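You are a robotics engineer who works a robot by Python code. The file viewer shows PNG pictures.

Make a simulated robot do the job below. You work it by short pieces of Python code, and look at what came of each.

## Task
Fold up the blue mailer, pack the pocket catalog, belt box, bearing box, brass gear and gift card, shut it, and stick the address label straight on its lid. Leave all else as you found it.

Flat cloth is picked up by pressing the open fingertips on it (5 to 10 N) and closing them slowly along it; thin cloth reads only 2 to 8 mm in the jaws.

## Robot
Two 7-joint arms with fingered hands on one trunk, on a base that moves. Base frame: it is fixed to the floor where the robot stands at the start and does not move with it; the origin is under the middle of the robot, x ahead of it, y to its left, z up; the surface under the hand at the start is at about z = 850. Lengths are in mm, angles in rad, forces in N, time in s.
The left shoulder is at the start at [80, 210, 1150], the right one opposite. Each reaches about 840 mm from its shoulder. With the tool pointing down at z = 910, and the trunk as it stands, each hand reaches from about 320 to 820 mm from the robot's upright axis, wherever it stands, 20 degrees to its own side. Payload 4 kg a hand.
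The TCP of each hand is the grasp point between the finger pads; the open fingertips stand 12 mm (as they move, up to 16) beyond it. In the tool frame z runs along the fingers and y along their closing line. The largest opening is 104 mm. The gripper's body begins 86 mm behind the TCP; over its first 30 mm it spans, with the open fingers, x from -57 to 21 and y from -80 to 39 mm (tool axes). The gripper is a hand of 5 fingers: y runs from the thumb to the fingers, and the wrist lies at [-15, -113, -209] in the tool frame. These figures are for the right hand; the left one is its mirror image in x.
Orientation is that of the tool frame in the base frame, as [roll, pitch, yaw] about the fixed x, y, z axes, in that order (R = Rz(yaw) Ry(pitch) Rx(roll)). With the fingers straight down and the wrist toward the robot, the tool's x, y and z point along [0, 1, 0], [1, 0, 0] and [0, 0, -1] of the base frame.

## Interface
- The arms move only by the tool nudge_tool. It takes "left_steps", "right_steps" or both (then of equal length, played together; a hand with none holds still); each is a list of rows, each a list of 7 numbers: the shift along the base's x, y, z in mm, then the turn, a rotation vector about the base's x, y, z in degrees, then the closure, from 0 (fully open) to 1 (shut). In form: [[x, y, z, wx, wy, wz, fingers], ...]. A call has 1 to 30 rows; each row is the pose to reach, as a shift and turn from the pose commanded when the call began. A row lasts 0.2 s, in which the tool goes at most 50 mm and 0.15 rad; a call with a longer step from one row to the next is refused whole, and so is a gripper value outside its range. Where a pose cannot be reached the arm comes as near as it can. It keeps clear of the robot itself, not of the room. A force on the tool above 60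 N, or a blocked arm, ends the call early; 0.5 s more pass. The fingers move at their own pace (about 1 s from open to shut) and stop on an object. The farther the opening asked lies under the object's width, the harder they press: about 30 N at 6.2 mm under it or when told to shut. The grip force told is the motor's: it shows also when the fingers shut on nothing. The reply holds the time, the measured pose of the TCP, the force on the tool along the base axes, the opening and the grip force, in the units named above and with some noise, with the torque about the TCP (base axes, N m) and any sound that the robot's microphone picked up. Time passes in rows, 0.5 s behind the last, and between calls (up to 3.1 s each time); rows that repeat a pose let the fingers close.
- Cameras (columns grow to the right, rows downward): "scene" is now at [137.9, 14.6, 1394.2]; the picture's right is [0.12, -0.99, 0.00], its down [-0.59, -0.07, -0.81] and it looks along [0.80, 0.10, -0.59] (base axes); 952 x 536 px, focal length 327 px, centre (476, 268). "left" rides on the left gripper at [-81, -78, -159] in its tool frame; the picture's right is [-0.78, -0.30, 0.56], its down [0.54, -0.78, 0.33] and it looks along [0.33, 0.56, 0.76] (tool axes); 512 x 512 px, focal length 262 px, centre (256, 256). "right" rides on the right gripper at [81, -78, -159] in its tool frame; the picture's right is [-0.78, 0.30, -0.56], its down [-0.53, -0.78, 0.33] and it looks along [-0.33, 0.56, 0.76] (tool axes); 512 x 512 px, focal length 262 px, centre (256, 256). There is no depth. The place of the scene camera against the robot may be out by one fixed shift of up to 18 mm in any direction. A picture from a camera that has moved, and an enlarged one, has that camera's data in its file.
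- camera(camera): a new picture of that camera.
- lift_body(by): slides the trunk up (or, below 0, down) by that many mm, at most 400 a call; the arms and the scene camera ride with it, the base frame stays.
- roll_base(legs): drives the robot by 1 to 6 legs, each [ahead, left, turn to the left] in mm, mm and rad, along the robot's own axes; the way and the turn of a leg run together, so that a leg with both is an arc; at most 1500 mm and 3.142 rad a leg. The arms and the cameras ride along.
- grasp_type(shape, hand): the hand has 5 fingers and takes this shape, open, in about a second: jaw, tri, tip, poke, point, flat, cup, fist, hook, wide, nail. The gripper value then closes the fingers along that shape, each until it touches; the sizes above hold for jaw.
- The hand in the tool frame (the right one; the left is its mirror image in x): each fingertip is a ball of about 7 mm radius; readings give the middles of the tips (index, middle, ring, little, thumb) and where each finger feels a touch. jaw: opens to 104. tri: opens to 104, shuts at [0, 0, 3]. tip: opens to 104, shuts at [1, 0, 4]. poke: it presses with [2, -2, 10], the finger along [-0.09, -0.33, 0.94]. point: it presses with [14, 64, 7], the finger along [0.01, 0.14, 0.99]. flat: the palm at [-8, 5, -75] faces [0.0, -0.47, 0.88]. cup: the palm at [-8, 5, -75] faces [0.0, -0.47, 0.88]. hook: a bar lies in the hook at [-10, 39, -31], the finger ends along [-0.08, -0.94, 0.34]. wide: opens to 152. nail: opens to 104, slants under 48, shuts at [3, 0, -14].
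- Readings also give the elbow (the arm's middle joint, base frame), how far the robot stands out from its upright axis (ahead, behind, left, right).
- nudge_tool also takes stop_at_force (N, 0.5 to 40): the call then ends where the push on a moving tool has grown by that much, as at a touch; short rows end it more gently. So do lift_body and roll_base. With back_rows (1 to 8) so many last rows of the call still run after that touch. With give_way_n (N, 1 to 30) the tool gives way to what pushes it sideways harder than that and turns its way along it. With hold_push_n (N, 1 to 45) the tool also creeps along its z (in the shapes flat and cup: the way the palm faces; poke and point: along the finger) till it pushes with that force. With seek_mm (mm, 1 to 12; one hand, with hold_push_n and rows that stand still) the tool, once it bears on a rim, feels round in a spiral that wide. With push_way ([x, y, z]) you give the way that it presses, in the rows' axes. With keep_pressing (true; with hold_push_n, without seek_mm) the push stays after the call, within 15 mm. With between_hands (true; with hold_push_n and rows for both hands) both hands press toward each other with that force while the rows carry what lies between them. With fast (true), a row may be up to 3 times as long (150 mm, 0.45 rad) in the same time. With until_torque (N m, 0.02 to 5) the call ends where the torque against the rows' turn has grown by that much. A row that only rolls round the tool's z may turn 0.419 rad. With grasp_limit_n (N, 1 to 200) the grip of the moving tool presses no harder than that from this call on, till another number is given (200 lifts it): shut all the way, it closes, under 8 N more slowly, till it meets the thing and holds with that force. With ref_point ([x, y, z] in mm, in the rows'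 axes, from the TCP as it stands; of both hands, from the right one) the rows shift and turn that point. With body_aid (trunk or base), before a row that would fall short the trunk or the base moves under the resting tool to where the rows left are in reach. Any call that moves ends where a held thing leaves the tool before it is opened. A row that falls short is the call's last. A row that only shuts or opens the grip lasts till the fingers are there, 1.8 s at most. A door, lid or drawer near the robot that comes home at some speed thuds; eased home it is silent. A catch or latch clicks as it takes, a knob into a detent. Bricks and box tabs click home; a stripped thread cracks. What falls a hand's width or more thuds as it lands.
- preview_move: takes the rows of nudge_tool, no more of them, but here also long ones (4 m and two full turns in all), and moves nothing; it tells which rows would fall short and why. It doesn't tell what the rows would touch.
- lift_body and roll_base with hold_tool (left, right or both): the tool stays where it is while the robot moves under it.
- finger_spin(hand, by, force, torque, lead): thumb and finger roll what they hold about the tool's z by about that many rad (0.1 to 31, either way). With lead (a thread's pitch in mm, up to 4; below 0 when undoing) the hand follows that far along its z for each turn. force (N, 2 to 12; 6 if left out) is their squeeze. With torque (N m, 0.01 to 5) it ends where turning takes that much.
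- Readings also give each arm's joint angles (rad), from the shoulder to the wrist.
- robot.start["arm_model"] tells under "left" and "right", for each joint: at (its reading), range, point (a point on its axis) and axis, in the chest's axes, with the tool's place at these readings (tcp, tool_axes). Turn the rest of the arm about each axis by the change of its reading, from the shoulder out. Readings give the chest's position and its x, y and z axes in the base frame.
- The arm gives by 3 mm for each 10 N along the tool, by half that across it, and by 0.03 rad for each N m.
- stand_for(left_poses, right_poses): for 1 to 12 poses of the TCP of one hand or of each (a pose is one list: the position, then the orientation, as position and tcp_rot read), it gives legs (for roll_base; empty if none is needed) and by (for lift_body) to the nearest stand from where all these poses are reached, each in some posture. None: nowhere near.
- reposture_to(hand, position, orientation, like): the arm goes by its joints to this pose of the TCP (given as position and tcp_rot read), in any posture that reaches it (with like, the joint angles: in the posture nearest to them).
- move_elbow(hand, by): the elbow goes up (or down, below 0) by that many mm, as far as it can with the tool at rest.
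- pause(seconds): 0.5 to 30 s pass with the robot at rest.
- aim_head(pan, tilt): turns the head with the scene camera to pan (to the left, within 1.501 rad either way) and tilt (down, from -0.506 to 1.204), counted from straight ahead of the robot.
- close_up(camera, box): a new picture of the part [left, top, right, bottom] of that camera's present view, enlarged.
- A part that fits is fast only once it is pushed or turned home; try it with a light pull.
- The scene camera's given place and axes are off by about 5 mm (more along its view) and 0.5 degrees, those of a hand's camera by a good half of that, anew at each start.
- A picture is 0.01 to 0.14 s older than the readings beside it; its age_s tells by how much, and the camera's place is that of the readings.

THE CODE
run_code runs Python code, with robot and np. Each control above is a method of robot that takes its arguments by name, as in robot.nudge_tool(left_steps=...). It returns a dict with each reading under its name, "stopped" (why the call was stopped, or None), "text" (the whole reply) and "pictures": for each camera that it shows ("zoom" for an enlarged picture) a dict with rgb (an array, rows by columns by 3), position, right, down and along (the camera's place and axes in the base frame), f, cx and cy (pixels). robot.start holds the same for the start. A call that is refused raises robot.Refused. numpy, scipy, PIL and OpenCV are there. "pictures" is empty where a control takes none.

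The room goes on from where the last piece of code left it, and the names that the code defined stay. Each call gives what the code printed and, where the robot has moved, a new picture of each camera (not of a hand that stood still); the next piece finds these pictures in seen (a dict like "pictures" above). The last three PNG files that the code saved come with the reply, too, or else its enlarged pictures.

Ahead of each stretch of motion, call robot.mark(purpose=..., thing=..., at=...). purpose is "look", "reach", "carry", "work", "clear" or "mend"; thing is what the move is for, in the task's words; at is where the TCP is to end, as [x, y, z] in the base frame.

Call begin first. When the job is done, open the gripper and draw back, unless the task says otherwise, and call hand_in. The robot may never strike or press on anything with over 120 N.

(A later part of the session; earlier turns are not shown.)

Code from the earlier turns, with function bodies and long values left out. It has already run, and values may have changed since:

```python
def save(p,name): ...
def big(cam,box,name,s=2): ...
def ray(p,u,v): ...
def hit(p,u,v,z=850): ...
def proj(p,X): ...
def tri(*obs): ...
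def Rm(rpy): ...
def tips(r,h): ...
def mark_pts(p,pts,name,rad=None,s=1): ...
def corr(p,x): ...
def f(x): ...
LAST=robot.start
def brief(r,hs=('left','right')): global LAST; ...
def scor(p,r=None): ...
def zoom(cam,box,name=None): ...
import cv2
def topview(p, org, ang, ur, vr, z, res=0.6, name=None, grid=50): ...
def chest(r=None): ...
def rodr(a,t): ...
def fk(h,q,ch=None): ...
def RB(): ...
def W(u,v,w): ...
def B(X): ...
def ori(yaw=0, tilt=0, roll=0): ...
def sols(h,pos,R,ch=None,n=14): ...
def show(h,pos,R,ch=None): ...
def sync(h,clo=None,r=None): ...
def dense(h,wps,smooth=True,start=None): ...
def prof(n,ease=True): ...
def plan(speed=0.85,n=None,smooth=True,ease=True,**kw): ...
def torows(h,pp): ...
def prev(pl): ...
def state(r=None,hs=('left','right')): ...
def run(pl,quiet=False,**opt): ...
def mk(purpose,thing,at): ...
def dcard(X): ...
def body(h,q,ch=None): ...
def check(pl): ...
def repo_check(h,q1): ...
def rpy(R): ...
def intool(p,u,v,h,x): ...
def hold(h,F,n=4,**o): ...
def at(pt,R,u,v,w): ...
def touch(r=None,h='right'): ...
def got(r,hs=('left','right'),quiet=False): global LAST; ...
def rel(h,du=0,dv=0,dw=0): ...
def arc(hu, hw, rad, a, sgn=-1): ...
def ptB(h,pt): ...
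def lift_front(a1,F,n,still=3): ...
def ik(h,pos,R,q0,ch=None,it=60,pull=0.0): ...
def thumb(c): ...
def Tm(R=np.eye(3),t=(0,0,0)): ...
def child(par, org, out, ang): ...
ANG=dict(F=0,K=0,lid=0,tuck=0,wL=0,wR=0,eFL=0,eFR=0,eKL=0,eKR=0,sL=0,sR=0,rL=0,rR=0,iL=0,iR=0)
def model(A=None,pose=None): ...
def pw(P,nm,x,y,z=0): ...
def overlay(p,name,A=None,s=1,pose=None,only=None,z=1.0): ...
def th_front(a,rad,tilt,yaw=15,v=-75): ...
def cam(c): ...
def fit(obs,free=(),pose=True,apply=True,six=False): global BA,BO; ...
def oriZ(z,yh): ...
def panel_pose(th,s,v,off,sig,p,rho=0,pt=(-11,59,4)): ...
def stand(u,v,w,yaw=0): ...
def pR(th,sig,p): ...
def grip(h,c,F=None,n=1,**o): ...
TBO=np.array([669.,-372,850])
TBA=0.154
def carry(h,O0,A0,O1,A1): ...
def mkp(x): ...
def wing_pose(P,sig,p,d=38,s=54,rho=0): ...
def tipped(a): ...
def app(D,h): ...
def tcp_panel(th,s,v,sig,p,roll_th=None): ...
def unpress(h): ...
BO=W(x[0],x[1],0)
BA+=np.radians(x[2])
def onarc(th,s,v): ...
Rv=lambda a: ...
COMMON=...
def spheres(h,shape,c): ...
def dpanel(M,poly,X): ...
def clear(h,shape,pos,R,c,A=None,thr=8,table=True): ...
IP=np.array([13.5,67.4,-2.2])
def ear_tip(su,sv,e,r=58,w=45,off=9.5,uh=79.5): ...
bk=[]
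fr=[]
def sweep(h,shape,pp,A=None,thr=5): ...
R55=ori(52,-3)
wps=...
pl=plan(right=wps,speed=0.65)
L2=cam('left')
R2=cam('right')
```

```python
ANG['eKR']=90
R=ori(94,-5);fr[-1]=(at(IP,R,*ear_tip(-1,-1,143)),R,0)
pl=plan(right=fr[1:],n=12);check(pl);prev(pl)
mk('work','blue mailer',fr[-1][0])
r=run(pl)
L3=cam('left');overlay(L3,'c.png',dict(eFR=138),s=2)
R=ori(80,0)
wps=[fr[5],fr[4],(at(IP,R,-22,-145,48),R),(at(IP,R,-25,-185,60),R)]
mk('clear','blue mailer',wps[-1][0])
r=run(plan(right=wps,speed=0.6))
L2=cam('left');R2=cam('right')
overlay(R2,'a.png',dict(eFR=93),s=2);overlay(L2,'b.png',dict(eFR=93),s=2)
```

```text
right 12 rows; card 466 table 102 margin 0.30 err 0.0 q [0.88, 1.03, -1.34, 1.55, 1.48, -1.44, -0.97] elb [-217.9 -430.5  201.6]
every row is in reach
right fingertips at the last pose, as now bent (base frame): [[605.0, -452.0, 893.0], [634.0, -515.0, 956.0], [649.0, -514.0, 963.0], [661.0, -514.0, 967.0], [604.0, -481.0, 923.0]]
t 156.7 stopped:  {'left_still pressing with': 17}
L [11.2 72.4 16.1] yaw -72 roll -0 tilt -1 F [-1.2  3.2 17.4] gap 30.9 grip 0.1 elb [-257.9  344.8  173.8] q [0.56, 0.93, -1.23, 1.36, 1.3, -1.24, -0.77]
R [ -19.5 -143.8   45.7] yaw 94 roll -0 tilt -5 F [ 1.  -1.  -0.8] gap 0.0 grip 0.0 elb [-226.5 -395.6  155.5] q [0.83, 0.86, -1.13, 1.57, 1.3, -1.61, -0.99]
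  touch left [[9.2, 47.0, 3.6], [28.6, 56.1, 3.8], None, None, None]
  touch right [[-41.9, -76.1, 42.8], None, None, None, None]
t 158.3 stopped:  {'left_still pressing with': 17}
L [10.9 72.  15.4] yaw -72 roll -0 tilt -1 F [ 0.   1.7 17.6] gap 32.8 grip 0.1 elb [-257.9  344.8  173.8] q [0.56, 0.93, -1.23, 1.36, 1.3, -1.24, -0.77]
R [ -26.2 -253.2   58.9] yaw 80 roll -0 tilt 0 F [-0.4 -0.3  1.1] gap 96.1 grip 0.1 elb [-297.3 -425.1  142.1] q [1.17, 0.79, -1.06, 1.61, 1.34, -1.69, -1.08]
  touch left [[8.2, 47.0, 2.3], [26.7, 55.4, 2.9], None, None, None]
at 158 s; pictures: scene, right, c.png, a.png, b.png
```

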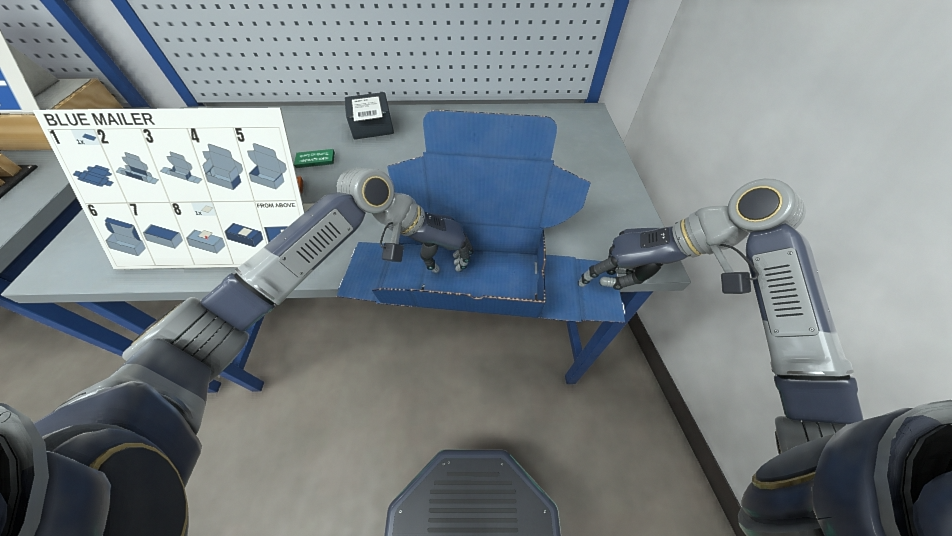

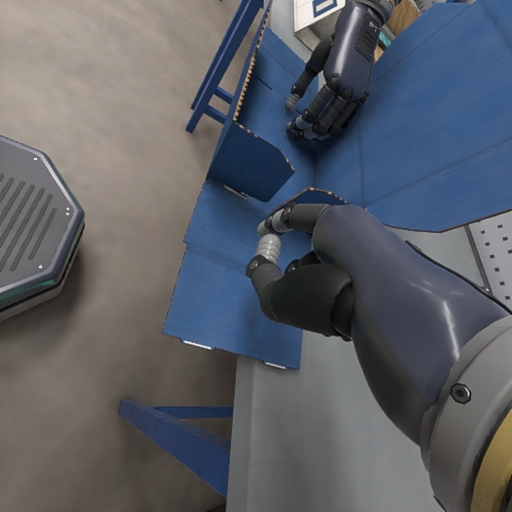

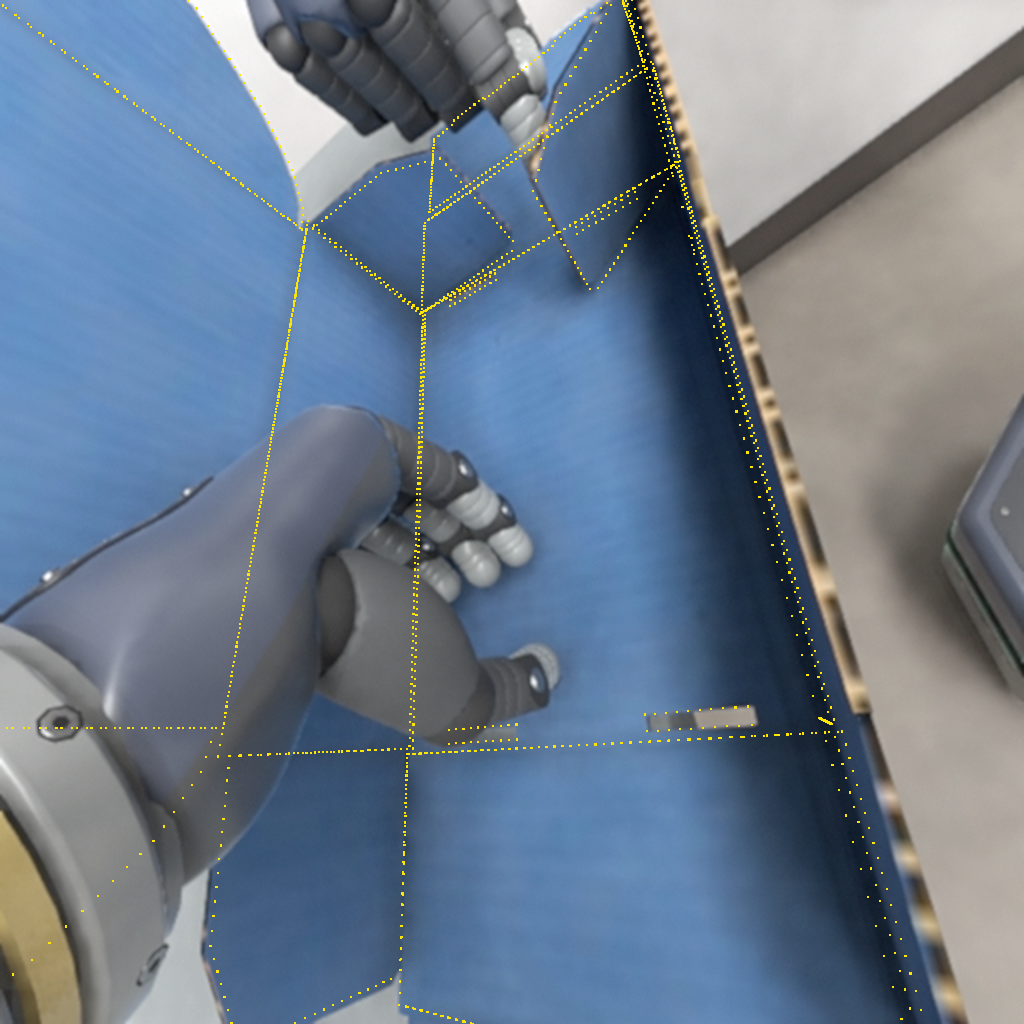

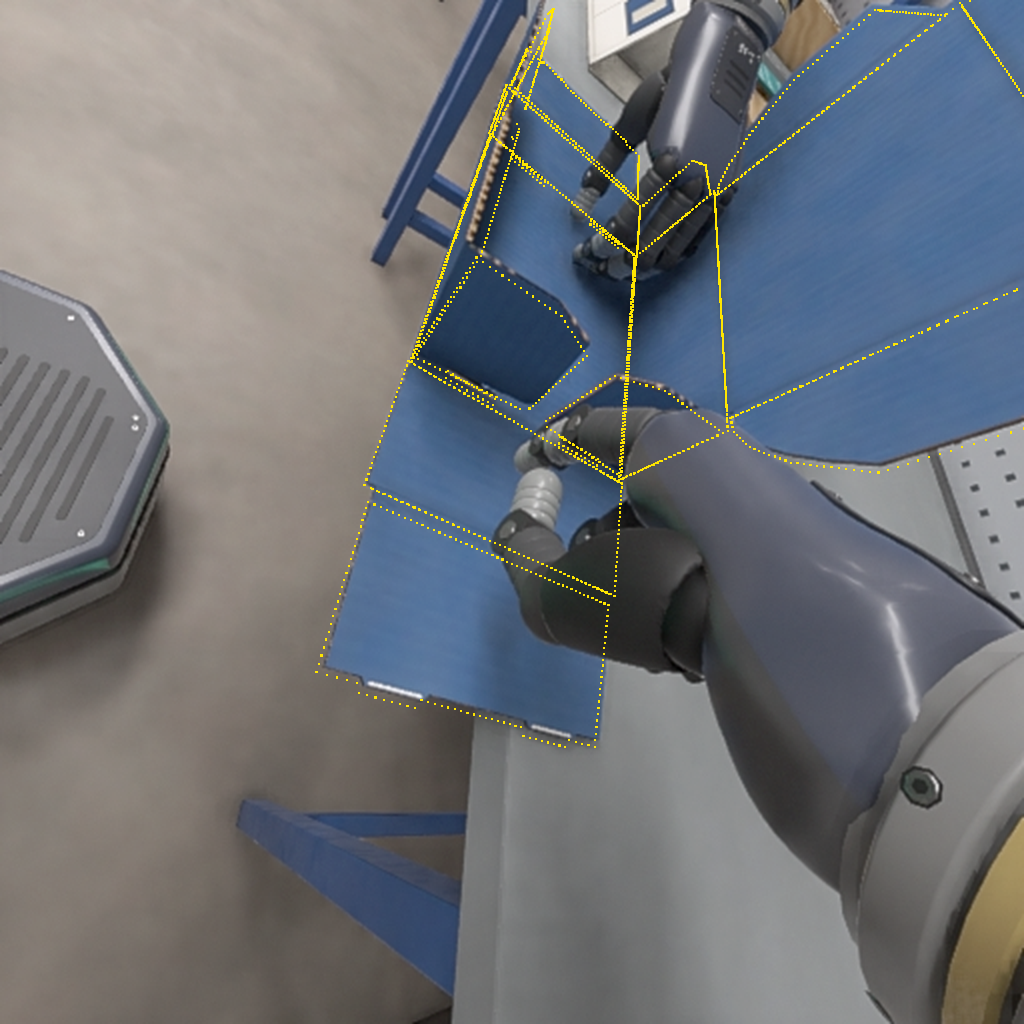

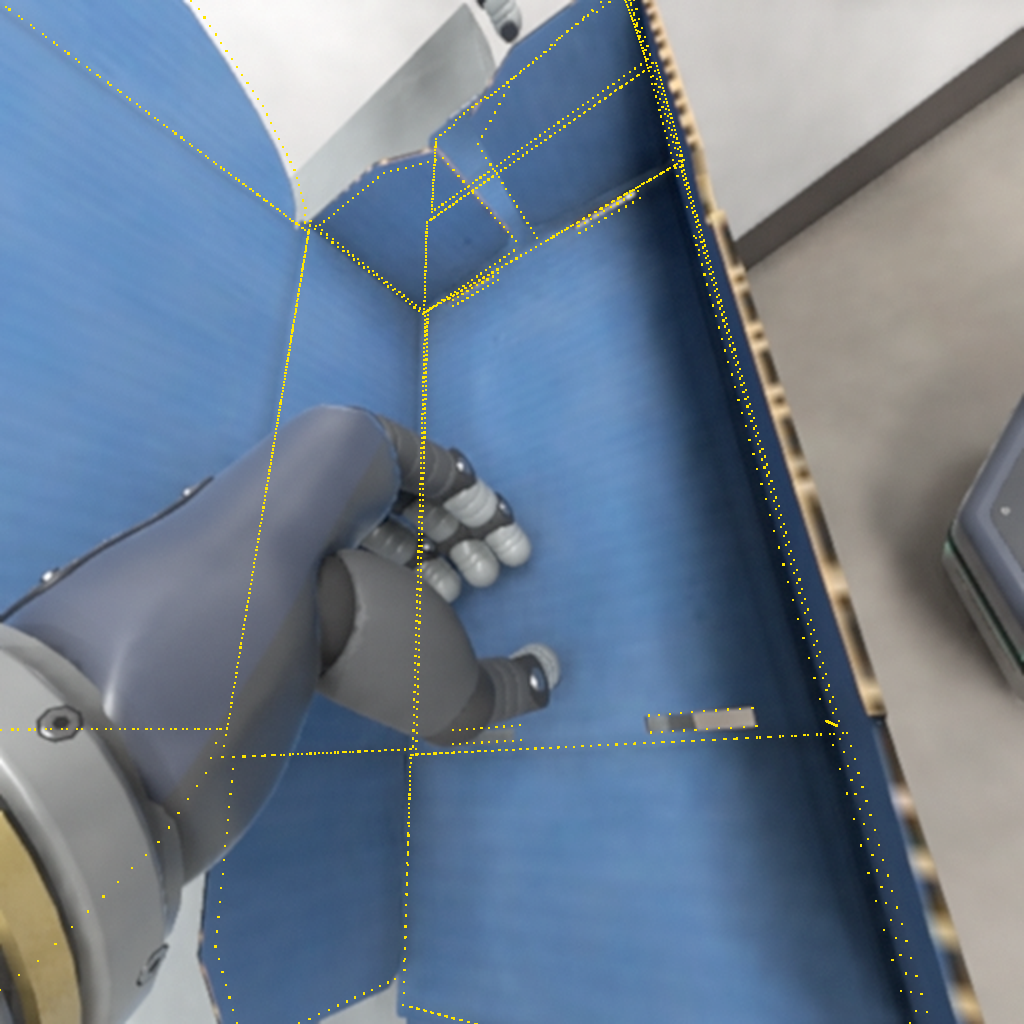

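```python
ANG.update(eFR=93,F=84,K=85)
obs=[(L2,'base',-56,114.5,377.5,358.5),(L2,'base',-24.5,114.5,323,362),(L2,'F',77.5,-11,438,357),(L2,'F',77.5,11,357,107),(L2,'eKR',72,60,217,74),(L2,'eKR',47,72,190,81),(L2,'K',78.5,-118,149,113),(L2,'eFR',72,-60,240,67),
(R2,'eFR',72,-60,294,171),(R2,'eFR',47,-72,280,150),(R2,'F',77.5,118,236,121),(R2,'eKR',72,60,310,188),(R2,'iR',76,71.5,298.5,369.5),(R2,'iR',76,-71.5,162,333),(R2,'sR',79,-78,183,242),(R2,'wR',69,66,440,231)]
x=fit(obs,free=('K','lid','F','eKR','eFR'))
state()
e0=B(TBO-46*np.array([np.cos(TBA),np.sin(TBA),0]));print('edge',e0,np.degrees(TBA-BA), B(hit(R2,255,358,850)),B(hit(R2,250,480,850)))
```

```text
pose [ 2.3 17.4 -1.3 -0.  -0.  -0. ] {'K': 85.4, 'lid': -14.5, 'F': 80.8, 'eKR': 72.7, 'eFR': 81.4} res [20.3 19.6 97.4  2.4  3.6  7.3  9.4  6.4  4.8  7.4 11.3  4.6 14.2 17.9 16.5  3. ]
L [ 7.4 54.8 15.4] yaw -70 roll -0 tilt -1 F [-0.   1.7 17.6] gap 32.8 grip 0.1 elb [-267.4  321.5  173.8] q [0.56, 0.93, -1.23, 1.36, 1.3, -1.24, -0.77]
R [ -22.4 -271.2   58.9] yaw 81 roll -0 tilt 0 F [-0.4 -0.3  1.1] gap 96.1 grip 0.1 elb [-289.6 -449.1  142.1] q [1.17, 0.79, -1.06, 1.61, 1.34, -1.69, -1.08]
edge [-19.5 -27.2   0. ] 9.081414842323033 [  24.9 -295.1    0. ] [  39.5 -383.7    0. ]
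at 158 s; pictures: none, as the robot has not moved
```

```python
def unfit(x):
    global BO,BA
    BA-=np.radians(x[2]); BO=W(-x[0],-x[1],0)
unfit(x);ANG.update(eFR=93,F=84,K=85,eKR=90,lid=-2)
obs[2]=(L2,'F',77.5,-118,438,357);obs[3]=(L2,'F',77.5,-11,357,107)
x=fit(obs,free=('K','lid','F','eKR','eFR'))
state()
e0=B(TBO-46*np.array([np.cos(TBA),np.sin(TBA),0]));print('edge',e0,np.degrees(TBA-BA), B(hit(R2,255,358,850)),B(hit(R2,250,480,850)))
```

```text
pose [-0.2  1.4  0.2  0.  -0.  -0. ] {'K': 84.0, 'lid': 3.5, 'F': 83.6, 'eKR': 85.7, 'eFR': 95.1} res [1.4 2.5 1.7 3.4 1.7 4.3 4.2 0.2 0.9 1.6 2.4 3.4 2.5 2.3 0.1 3.3]
L [11.3 70.6 15.4] yaw -72 roll -0 tilt -1 F [ 0.   1.7 17.6] gap 32.8 grip 0.1 elb [-256.3  344.5  173.8] q [0.56, 0.93, -1.23, 1.36, 1.3, -1.24, -0.77]
R [ -27.  -254.5   58.9] yaw 80 roll -0 tilt 0 F [-0.4 -0.3  1.1] gap 96.1 grip 0.1 elb [-298.8 -425.3  142.1] q [1.17, 0.79, -1.06, 1.61, 1.34, -1.69, -1.08]
edge [-17.7 -10.6   0. ] 7.566924996570206 [  19.6 -279.6    0. ] [  31.8 -368.6    0. ]
at 158 s; pictures: none, as the robot has not moved
```

```python
ANG.update(eKR=88,lid=0)
def sideA(k,s,ph): return {'s'+k:s,'r'+k:ph/2,'i'+k:ph/2}
def side_pt(k,s,ph,d,u,off=8.6):
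    P=model(sideA(k,s,ph)); X=B(pw(P,'i'+k,d,0,-off)); X[0]=u; return X
def fing(h,c): return np.array([-3 if h=='right' else 3,59-52*c,3.5])
def roll_wps(h):
    k='R' if h=='right' else 'L'; m=1 if h=='right' else -1
    out=[]
    for s,ph,d,u,yaw,tilt,c in ((0,0,60,-42,58,52,0),(18,20,60,-40,62,50,0),(40,38,58,-30,72,46,0.05),(65,40,56,-15,84,42,0.15),(90,42,54,-5,90,38,0.28),(90,66,52,-4,90,33,0.38)):
        R=ori(m*yaw,tilt); X=side_pt(k,s,ph,d,u)
        if s==0: X[2]=-27
        if s==18: X[2]-=5
        out.append((at(fing(h,c),R,*X),R,c,sideA(k,s,ph)))
    for ph,d,wt in ((90,50,62),(120,50,50),(150,50,39),(168,50,33),(180,50,31)):
        F=side_pt(k,90,ph,d,-4);T=np.array([-4,-m*130.5,wt]);dv=abs(F[1]-T[1]);tl=np.degrees(np.arctan2(F[2]-T[2],dv));c=1-(np.linalg.norm(F-T)-15.5)/104
        R=ori(m*90,tl);out.append((at(fing(h,c),R,*F),R,c,sideA(k,90,ph)))
    return out
RW=roll_wps('right')
for p,R,c,A in RW: print(B(p),'c %.2f'%c,list(A.values()),clear('right','jaw',p,R,c,A,thr=4)[:7])
R=RW[0][1];F0=fing('right',0)
app_=[(at(F0,ori(70,15),-45,-255,95),ori(70,15),0),(at(F0,ori(58,45),-65,-305,45),ori(58,45),0),(at(F0,R,-62,-305,-20),R,0),RW[0][:3]]
pl=plan(right=app_+[w[:3] for w in RW[1:]],speed=0.8);check(pl)
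```

```text
[ -65.3 -297.6  -71.3] c 0.00 [0, 0.0, 0.0] [(-4, 'iPIP', 'iR'), (1, 'mPIP', 'iR'), (3, 'rDIP', 'iR'), (4, 'iDIP', 'iR'), (4, 'mDIP', 'iR')]
[ -61.7 -288.3   11.4] c 0.00 [18, 10.0, 10.0] [(-6, 'iDIP', 'iR'), (-1, 'mDIP', 'iR'), (1, 'itip', 'iR')]
[ -45.7 -243.3   75.1] c 0.05 [40, 19.0, 19.0] [(-2, 'itip', 'iR'), (2, 'iDIP', 'iR'), (3, 'mtip', 'iR')]
[ -22.2 -187.7  104.7] c 0.15 [65, 20.0, 20.0] [(-1, 'itip', 'iR'), (1, 'mtip', 'iR')]
[  -8.  -124.9  108.3] c 0.28 [90, 21.0, 21.0] [(0, 'itip', 'iR'), (0, 'mtip', 'iR')]
[  -7.  -107.    96.9] c 0.38 [90, 33.0, 33.0] [(0, 'itip', 'iR'), (0, 'mtip', 'iR')]
[ -7.  -98.6  81.5] c 0.45 [90, 45.0, 45.0] [(0, 'itip', 'iR'), (0, 'mtip', 'iR'), (1, 'ttip', 'sR'), (4, 'rtip', 'iR')]
[ -7.  -98.6  61.8] c 0.51 [90, 60.0, 60.0] [(0, 'itip', 'iR'), (0, 'mtip', 'iR'), (0, 'ttip', 'sR'), (3, 'rtip', 'iR')]
[  -7.  -105.2   44.7] c 0.67 [90, 75.0, 75.0] [(0, 'itip', 'iR'), (0, 'mtip', 'iR'), (0, 'ttip', 'sR'), (2, 'rtip', 'iR')]
[  -7.  -111.7   37.1] c 0.80 [90, 84.0, 84.0] [(0, 'itip', 'iR'), (0, 'mtip', 'iR'), (0, 'ttip', 'sR'), (1, 'rtip', 'iR'), (3, 'ltip', 'iR'), (4, 'tIP', 'sR')]
[  -7.  -116.6   34.2] c 0.90 [90, 90.0, 90.0] [(-1, 'itip', 'eFR'), (0, 'itip', 'iR'), (0, 'ltip', 'iR'), (0, 'mtip', 'iR'), (0, 'rtip', 'iR'), (0, 'ttip', 'sR'), (3, 'tIP', 'sR')]
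right 27 rows; card 442 table -97 margin 0.03 err 0.0 q [0.81, 0.91, -1.24, 1.5, 1.38, -1.42, -0.95] elb [-222.8 -402.6  168.6]
at 158 s; pictures: none, as the robot has not moved
```

```python
def check(pl):
    for h,pp in pl.items():
        q=np.array(LAST[h+'_joint angles']);worst=[1e9,1e9,1e9,0]
        for p,R,c in pp:
            q,e,mg,P=ik(h,p,R,q,it=25,pull=0.1); bd=body(h,q);X=np.array([b[0] for b in bd]);rr=np.array([b[1] for b in bd])
            eg=(X-TBO)@np.array([np.cos(TBA),np.sin(TBA),0])+46
            dt=np.hypot(np.minimum(eg,0),np.maximum(X[:,2]-850,0))-rr
            worst=[min(worst[0],(dcard(X)-rr).min()),min(worst[1],dt.min()),min(worst[2],mg),max(worst[3],e)]
        print(h,len(pp),'rows; card %.0f table %.0f margin %.2f err %.1f'%tuple(worst),'q',np.round(q,2).tolist(),'elb',B(P[3]))
mk('reach','blue mailer',RW[0][0])
r=got(robot.grasp_type(shape='jaw',hand='right'),quiet=True);sync('right',0)
R=RW[0][1]
st0=(RW[0][0]+[0,0,-7],R,0)
app_=[(at(F0,ori(66,25),-45,-262,75),ori(66,25),0),(at(F0,ori(58,47),-68,-308,25),ori(58,47),0),(at(F0,R,-64,-303,-28),R,0),st0]
pl=plan(right=app_,speed=0.8);check(pl);sweep('right','jaw',pl['right']);prev(pl)
pl2=plan(right=app_+[w[:3] for w in RW[1:]],speed=0.85);print(len(pl2['right']));prev(pl2)
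```

```text
right 12 rows; card 598 table 83 margin 0.03 err 0.0 q [1.07, 0.26, -0.1, 0.9, 1.44, -1.86, -2.01] elb [-356.  -286.    63.6]
right 11 [(-2, 'iPIP', 'iR'), (3, 'mPIP', 'iR')]
every row is in reach
right fingertips at the last pose, as now bent (base frame): [[599.0, -631.0, 815.0], [614.0, -639.0, 815.0], [627.0, -650.0, 817.0], [631.0, -672.0, 827.0], [566.0, -698.0, 724.0]]
25
every row is in reach
right fingertips at the last pose, as now bent (base frame): [[631.0, -426.0, 879.0], [648.0, -426.0, 878.0], [665.0, -426.0, 882.0], [680.0, -427.0, 901.0], [640.0, -545.0, 884.0]]
at 159 s; pictures: scene
```

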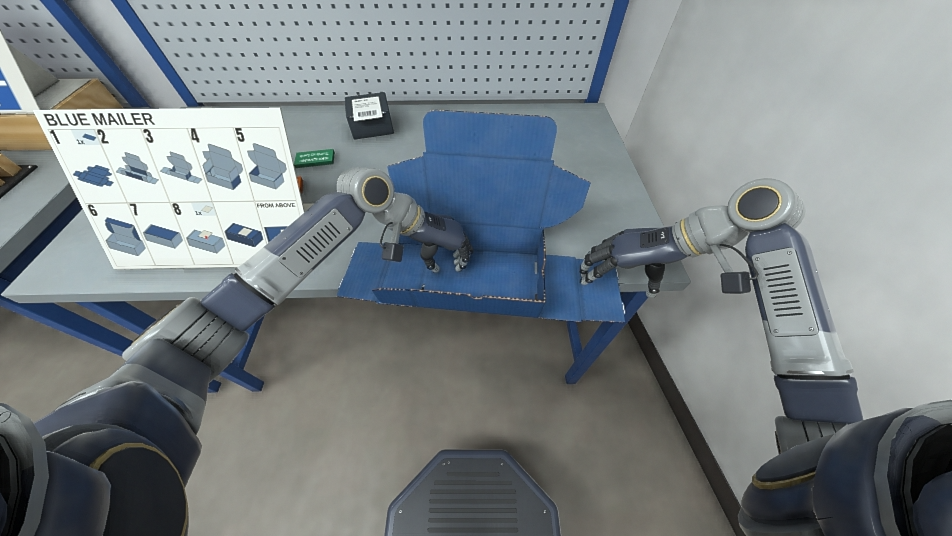

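```python
r=run(pl,quiet=True)
pl=plan(right=[w[:3] for w in RW[1:6]],speed=0.6);print(len(pl['right']))
mk('work','blue mailer',RW[5][0])
r=run(pl)
L2=cam('left');R2=cam('right')
overlay(R2,'a.png',RW[5][3],s=2);overlay(L2,'b.png',RW[5][3],s=2)
```

```text
12
t 165.4 stopped:  {'left_still pressing with': 17}
L [11.5 70.3 15.6] yaw -72 roll -0 tilt -1 F [-0.1  1.8 16.1] gap 32.2 grip 0.0 elb [-252.9  344.9  173.8] q [0.56, 0.93, -1.23, 1.35, 1.3, -1.24, -0.77]
R [  -1.5 -110.1   97.9] yaw 90 roll -0 tilt 33 F [ 0.1 -2.2  2. ] gap 63.1 grip 0.1 elb [-268.9 -393.   128. ] q [0.93, 0.73, -1.01, 1.4, 1.8, -1.46, -1.29]
  touch left [[9.0, 46.1, 3.6], [26.5, 53.1, 3.6], None, None, None]
  touch right [None, [6.7, -73.5, 109.2], None, None, None]
  !! right off by [ 5.5 -3.1  1. ]
at 165 s; pictures: scene, right, a.png, b.png
```

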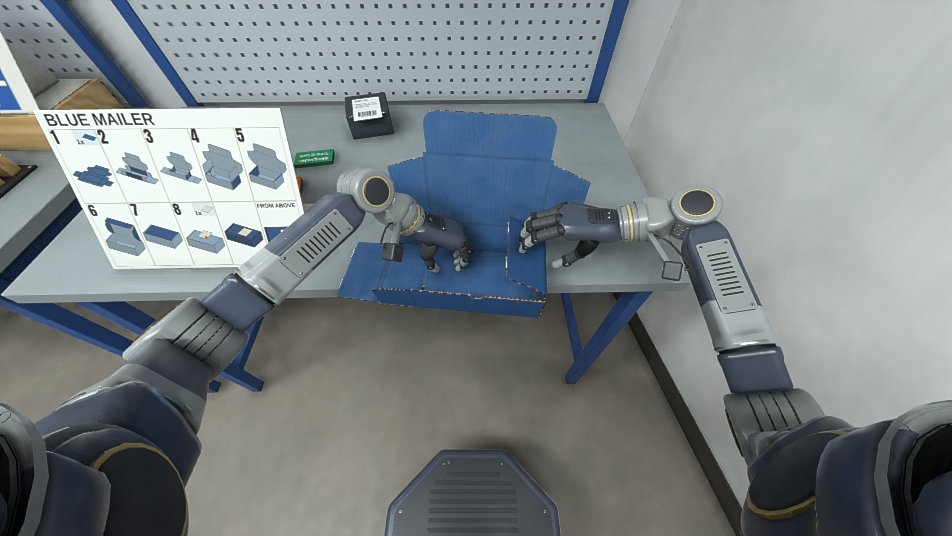

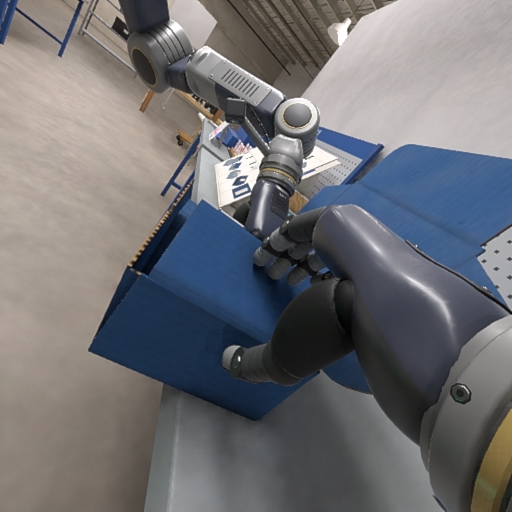

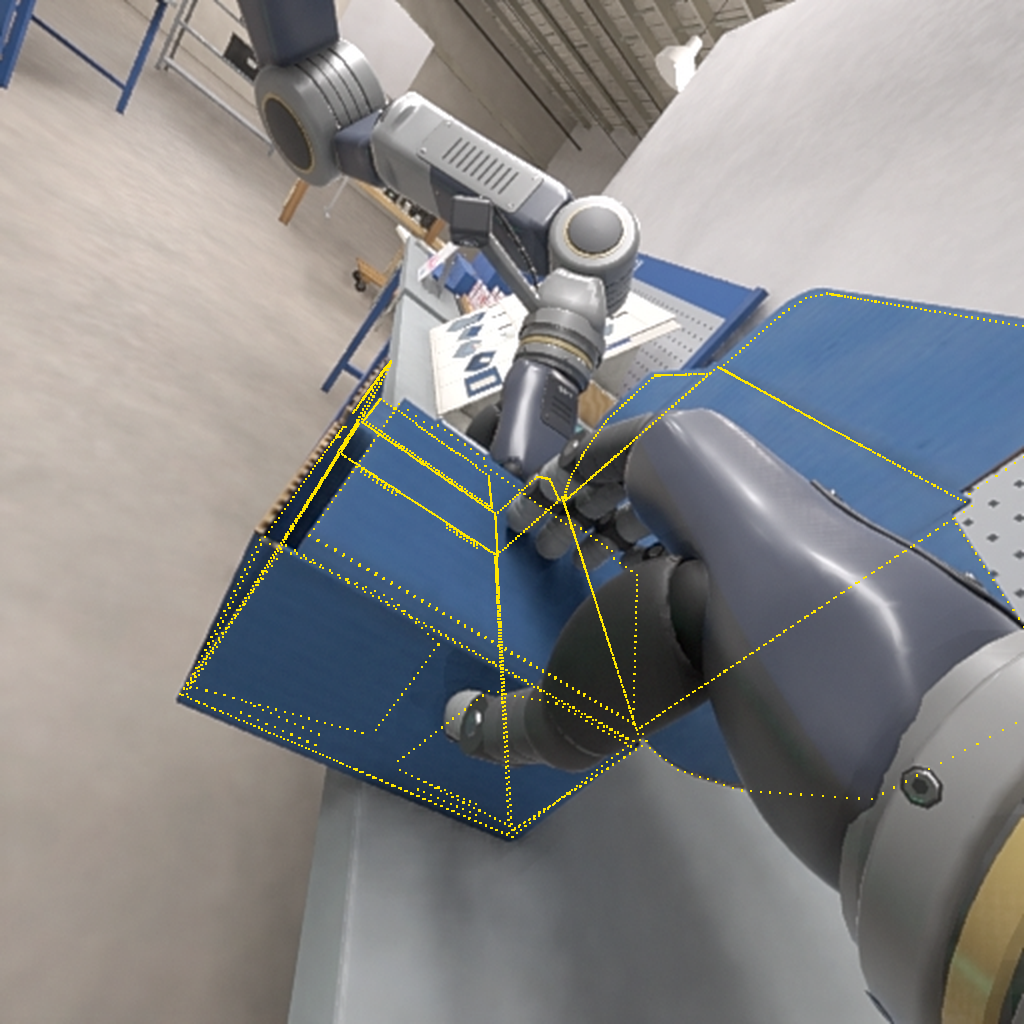

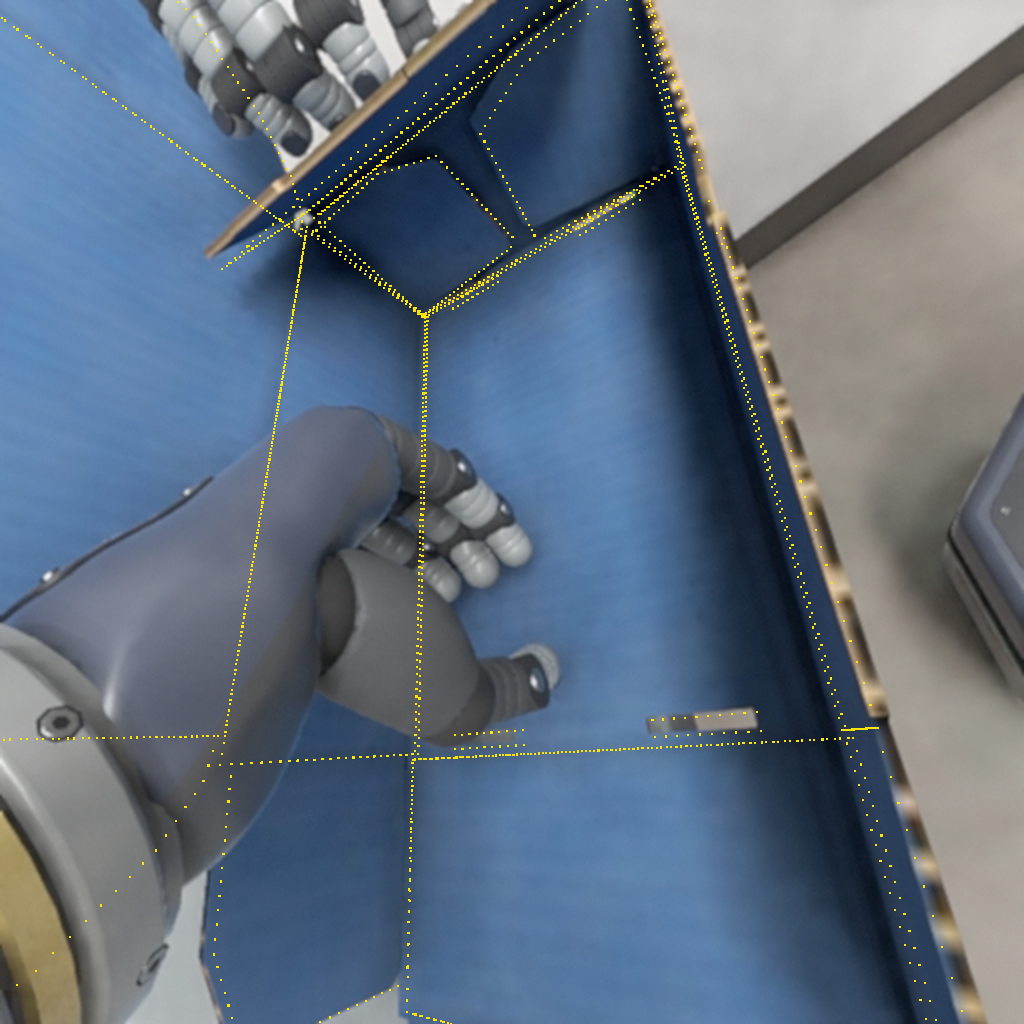

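```python
sync('right')
pl=plan(right=[w[:3] for w in RW[6:9]],n=10)
mk('work','blue mailer',RW[8][0])
r=run(pl,grasp_limit_n=30)
print(B(tips(r,'right')))
L2=cam('left');R2=cam('right')
overlay(R2,'a.png',RW[8][3],s=2);overlay(L2,'b.png',RW[8][3],s=2)
```

```text
t 167.9 stopped:  {'left_still pressing with': 17}
L [11.5 70.8 15.6] yaw -72 roll -0 tilt -1 F [-0.3  2.2 17.1] gap 32.1 grip 0.0 elb [-253.   345.5  173.8] q [0.56, 0.93, -1.23, 1.35, 1.3, -1.24, -0.77]
R [ -10.9 -102.4   44.3] yaw 90 roll -0 tilt 5 F [ 0.6 -2.   2.7] gap 39.8 grip 8.3 elb [-234.1 -400.1  155.3] q [0.84, 0.86, -1.2, 1.53, 1.42, -1.41, -0.98]
  touch left [[9.0, 45.4, 4.6], [26.1, 53.4, 3.6], None, None, None]
  touch right [[-17.8, -81.3, 40.6], [0.2, -80.9, 39.0], [16.0, -82.9, 42.5], None, [-11.1, -122.3, 40.4]]
  !! right off by [-3.9  2.8 -0.4]
[[ -16.7  -77.3   43.5]
 [  -0.5  -75.4   43.4]
 [  16.8  -78.3   46.4]
 [  31.7  -78.6   58. ]
 [ -11.  -128.3   38.8]]
at 168 s; pictures: scene, right, a.png, b.png
```

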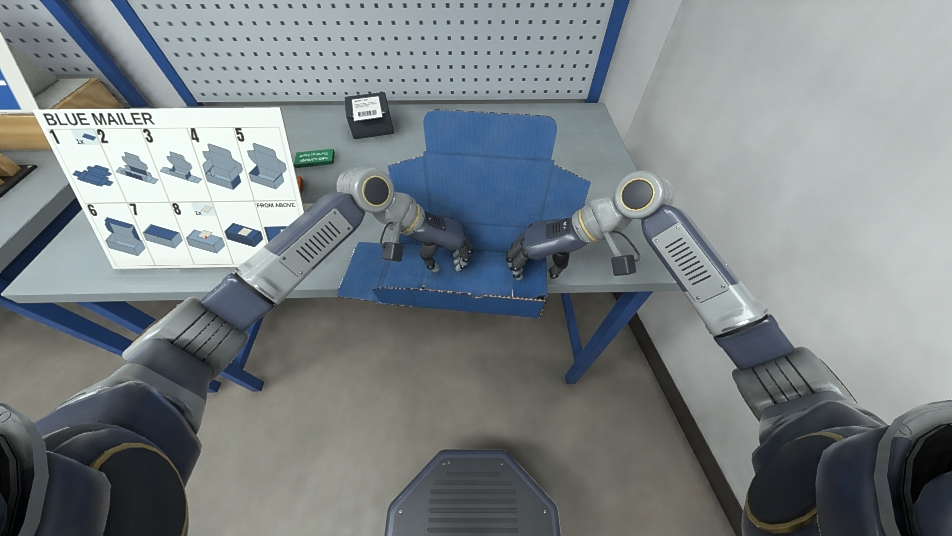

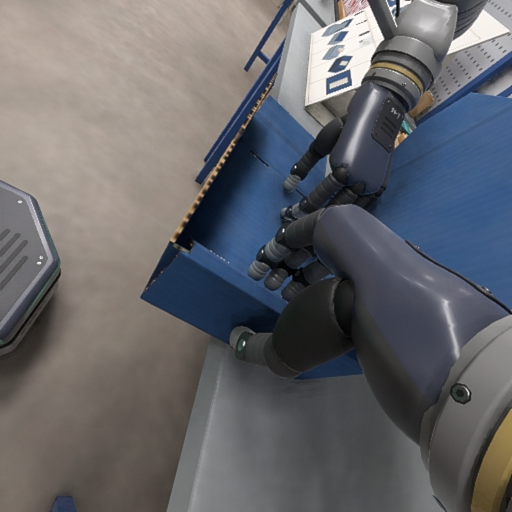

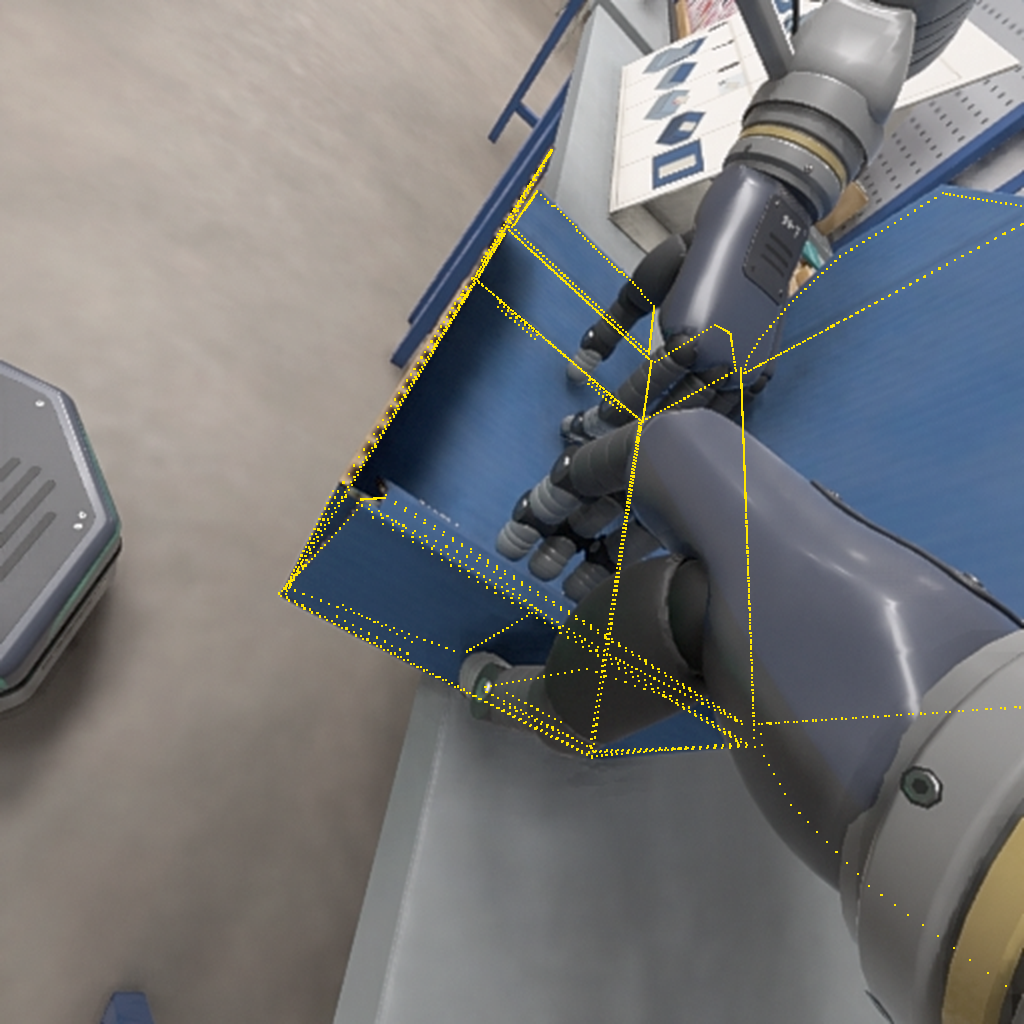

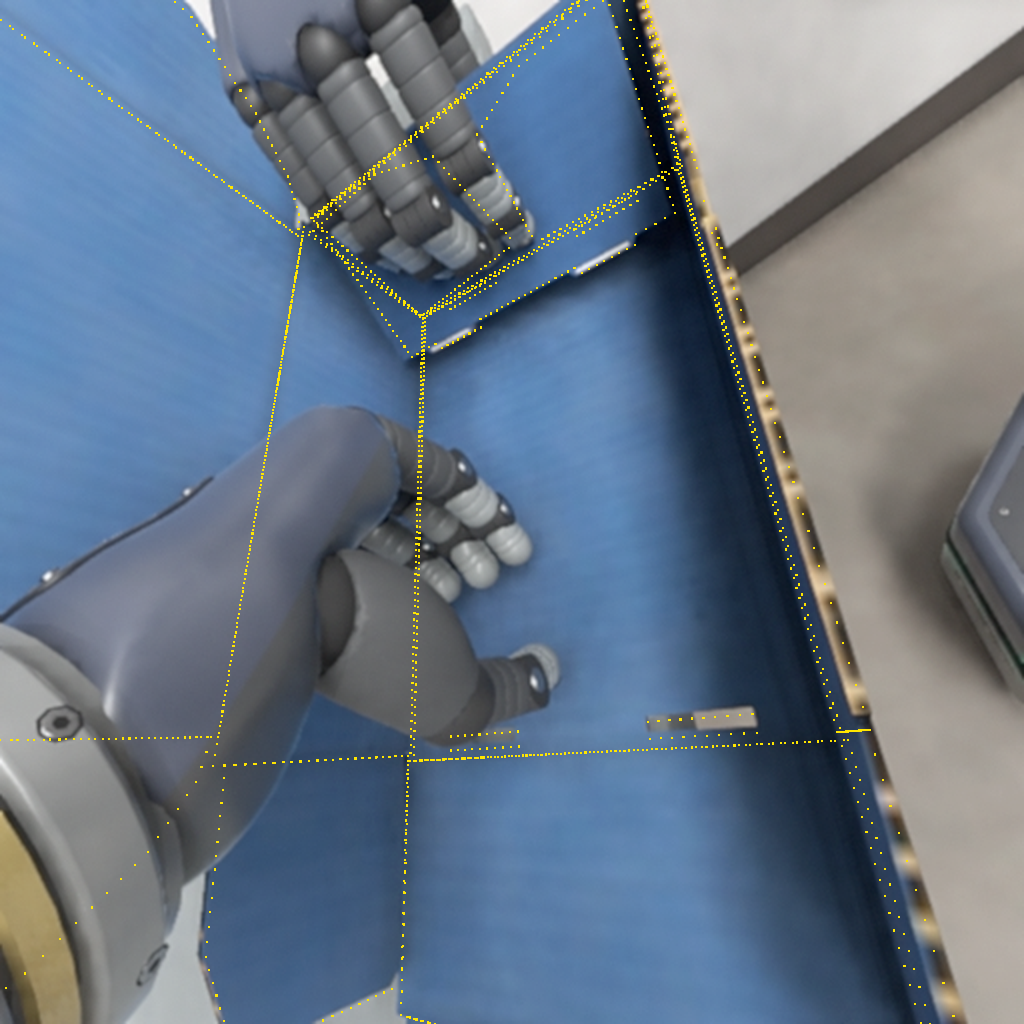

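```python
off=RB()@np.array([2.5,-2.0,0])
pl=plan(right=[(RW[9][0]+off,RW[9][1],0.82),(RW[10][0]+off,RW[10][1],0.97)],n=6);pl['right']+=[(*pl['right'][-1][:2],1.0)]*3
mk('work','blue mailer',RW[10][0])
r=run(pl)
print(B(tips(r,'right')))
L2=zoom('left',[150,0,380,230],'b.png')
```

```text
t 170.2 stopped:  {'left_mean force': [0.95, 1.42, 17.7], 'left_still pressing with': 17, 'right_mean force': [-2.74, -2.85, 8.51]}
L [12.2 69.6 16.1] yaw -72 roll -0 tilt -1 F [-1.1  1.6 18.7] gap 30.6 grip 0.2 elb [-253.   345.5  173.8] q [0.56, 0.93, -1.23, 1.35, 1.3, -1.24, -0.77]
R [  -8.7 -119.    34.9] yaw 90 roll -0 tilt -2 F [-3.2 -6.1  6.8] gap 16.8 grip 26.7 elb [-225.4 -400.   163.9] q [0.82, 0.9, -1.23, 1.52, 1.36, -1.44, -0.95]
  touch left [[9.0, 44.8, 3.4], [26.1, 53.6, 4.4], None, None, None]
  touch right [[-14.2, -113.7, 33.0], [1.3, -113.1, 33.8], None, None, [-8.8, -123.1, 35.4]]
  !! right off by [-4.2 -0.3  0.7]
[[ -14.2 -108.4   32.8]
 [   1.7 -108.5   33.8]
 [  19.7 -107.2   35.9]
 [  34.3 -105.2   46.7]
 [  -9.5 -127.7   35. ]]
at 170 s; pictures: scene, right, b.png
```

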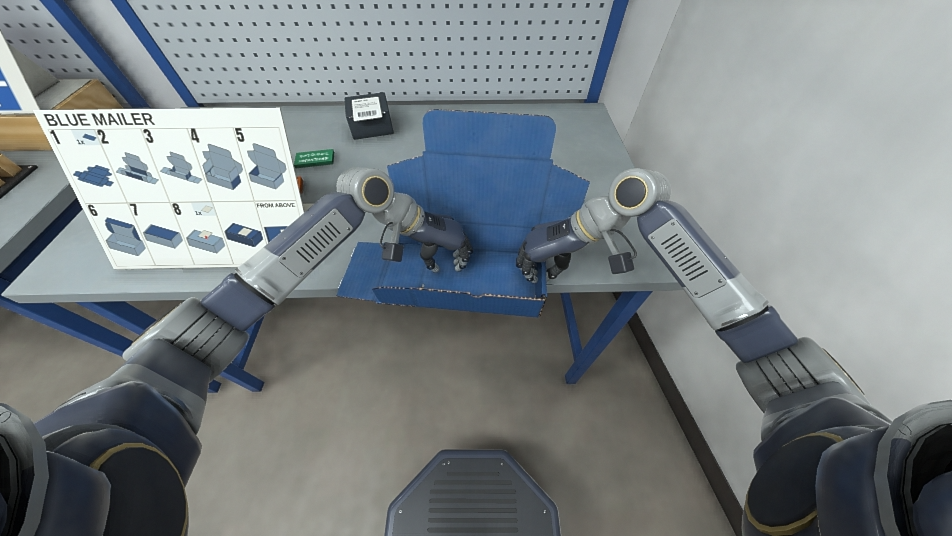

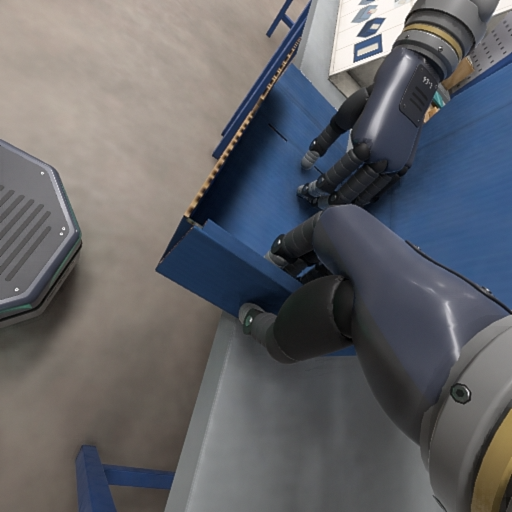

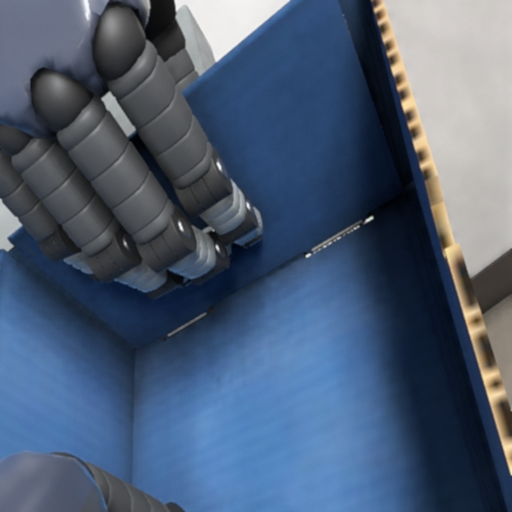

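```python
print(LAST['text'])
z=zoom('left',[205,85,335,165]);overlay(z,'a.png',sideA('R',90,180),s=2,only=['slot1-1','slot-1-1','iR'])
z=zoom('scene',[490,225,570,325],'b.png')
```

```text
t: 170.2
left_position: [651.7, -298.2, 866.1]
left_tcp_rot: [-3.126, 0.005, 0.337]
left_wrist_force: [-1.1, 1.6, 18.7]
left_mean force: [0.95, 1.42, 17.7]
left_still pressing with: 17
left_ft_torque: [-0.44, -0.02, 0.01]
left_finger_gap: 30.6
left_grip_force: 0.2
left_shape: jaw
left_fingertips: [[-6.1, 22.5, 3.8], [10.7, 22.0, 4.1], [27.8, 22.5, 0.2], [42.7, 25.7, -12.6], [0.4, -23.3, 3.6]]
left_touch: [[-10.7, 22.8, 12.4], [8.3, 19.7, 11.4], -, -, -]
left_joint angles: [0.559, 0.93, -1.23, 1.354, 1.299, -1.237, -0.771]
left_elbow: [380.5, -28.2, 1023.8]
right_position: [635.0, -487.2, 884.9]
right_tcp_rot: [-3.115, 0.004, -3.117]
right_wrist_force: [-3.1, -6.2, 6.8]
right_mean force: [-2.74, -2.85, 8.51]
right_ft_torque: [-0.04, 0.0, 0.04]
right_finger_gap: 16.8
right_grip_force: 26.7
right_shape: jaw
right_fingertips: [[5.5, 10.6, 1.8], [-10.4, 10.5, 0.9], [-28.4, 11.7, -1.2], [-43.0, 13.3, -12.0], [0.9, -8.7, 0.1]]
right_touch: [[5.5, 5.3, 1.7], [-10.0, 5.9, 1.0], -, -, [0.2, -4.1, -0.4]]
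right_joint angles: [0.82, 0.895, -1.23, 1.524, 1.361, -1.436, -0.948]
right_elbow: [424.5, -772.9, 1013.9]
right joints allow a turn about the tool's z of: [2.269, -2.443]
trunk travel left (down, up): [-584.0, 256.0]
robot x, y, heading: [152.4, -413.5, 0.126]
stands out: [574.0, 270.0, 428.0, 469.0]
chest position: [154.0, -415.5, 1209.1]
chest axes: [[0.992, 0.1263, 0.0002], [-0.1263, 0.992, 0.001], [-0.0001, -0.0011, 1.0]]
head pan, tilt: [0.002, 0.949]
at 170 s; pictures: a.png, b.png
```

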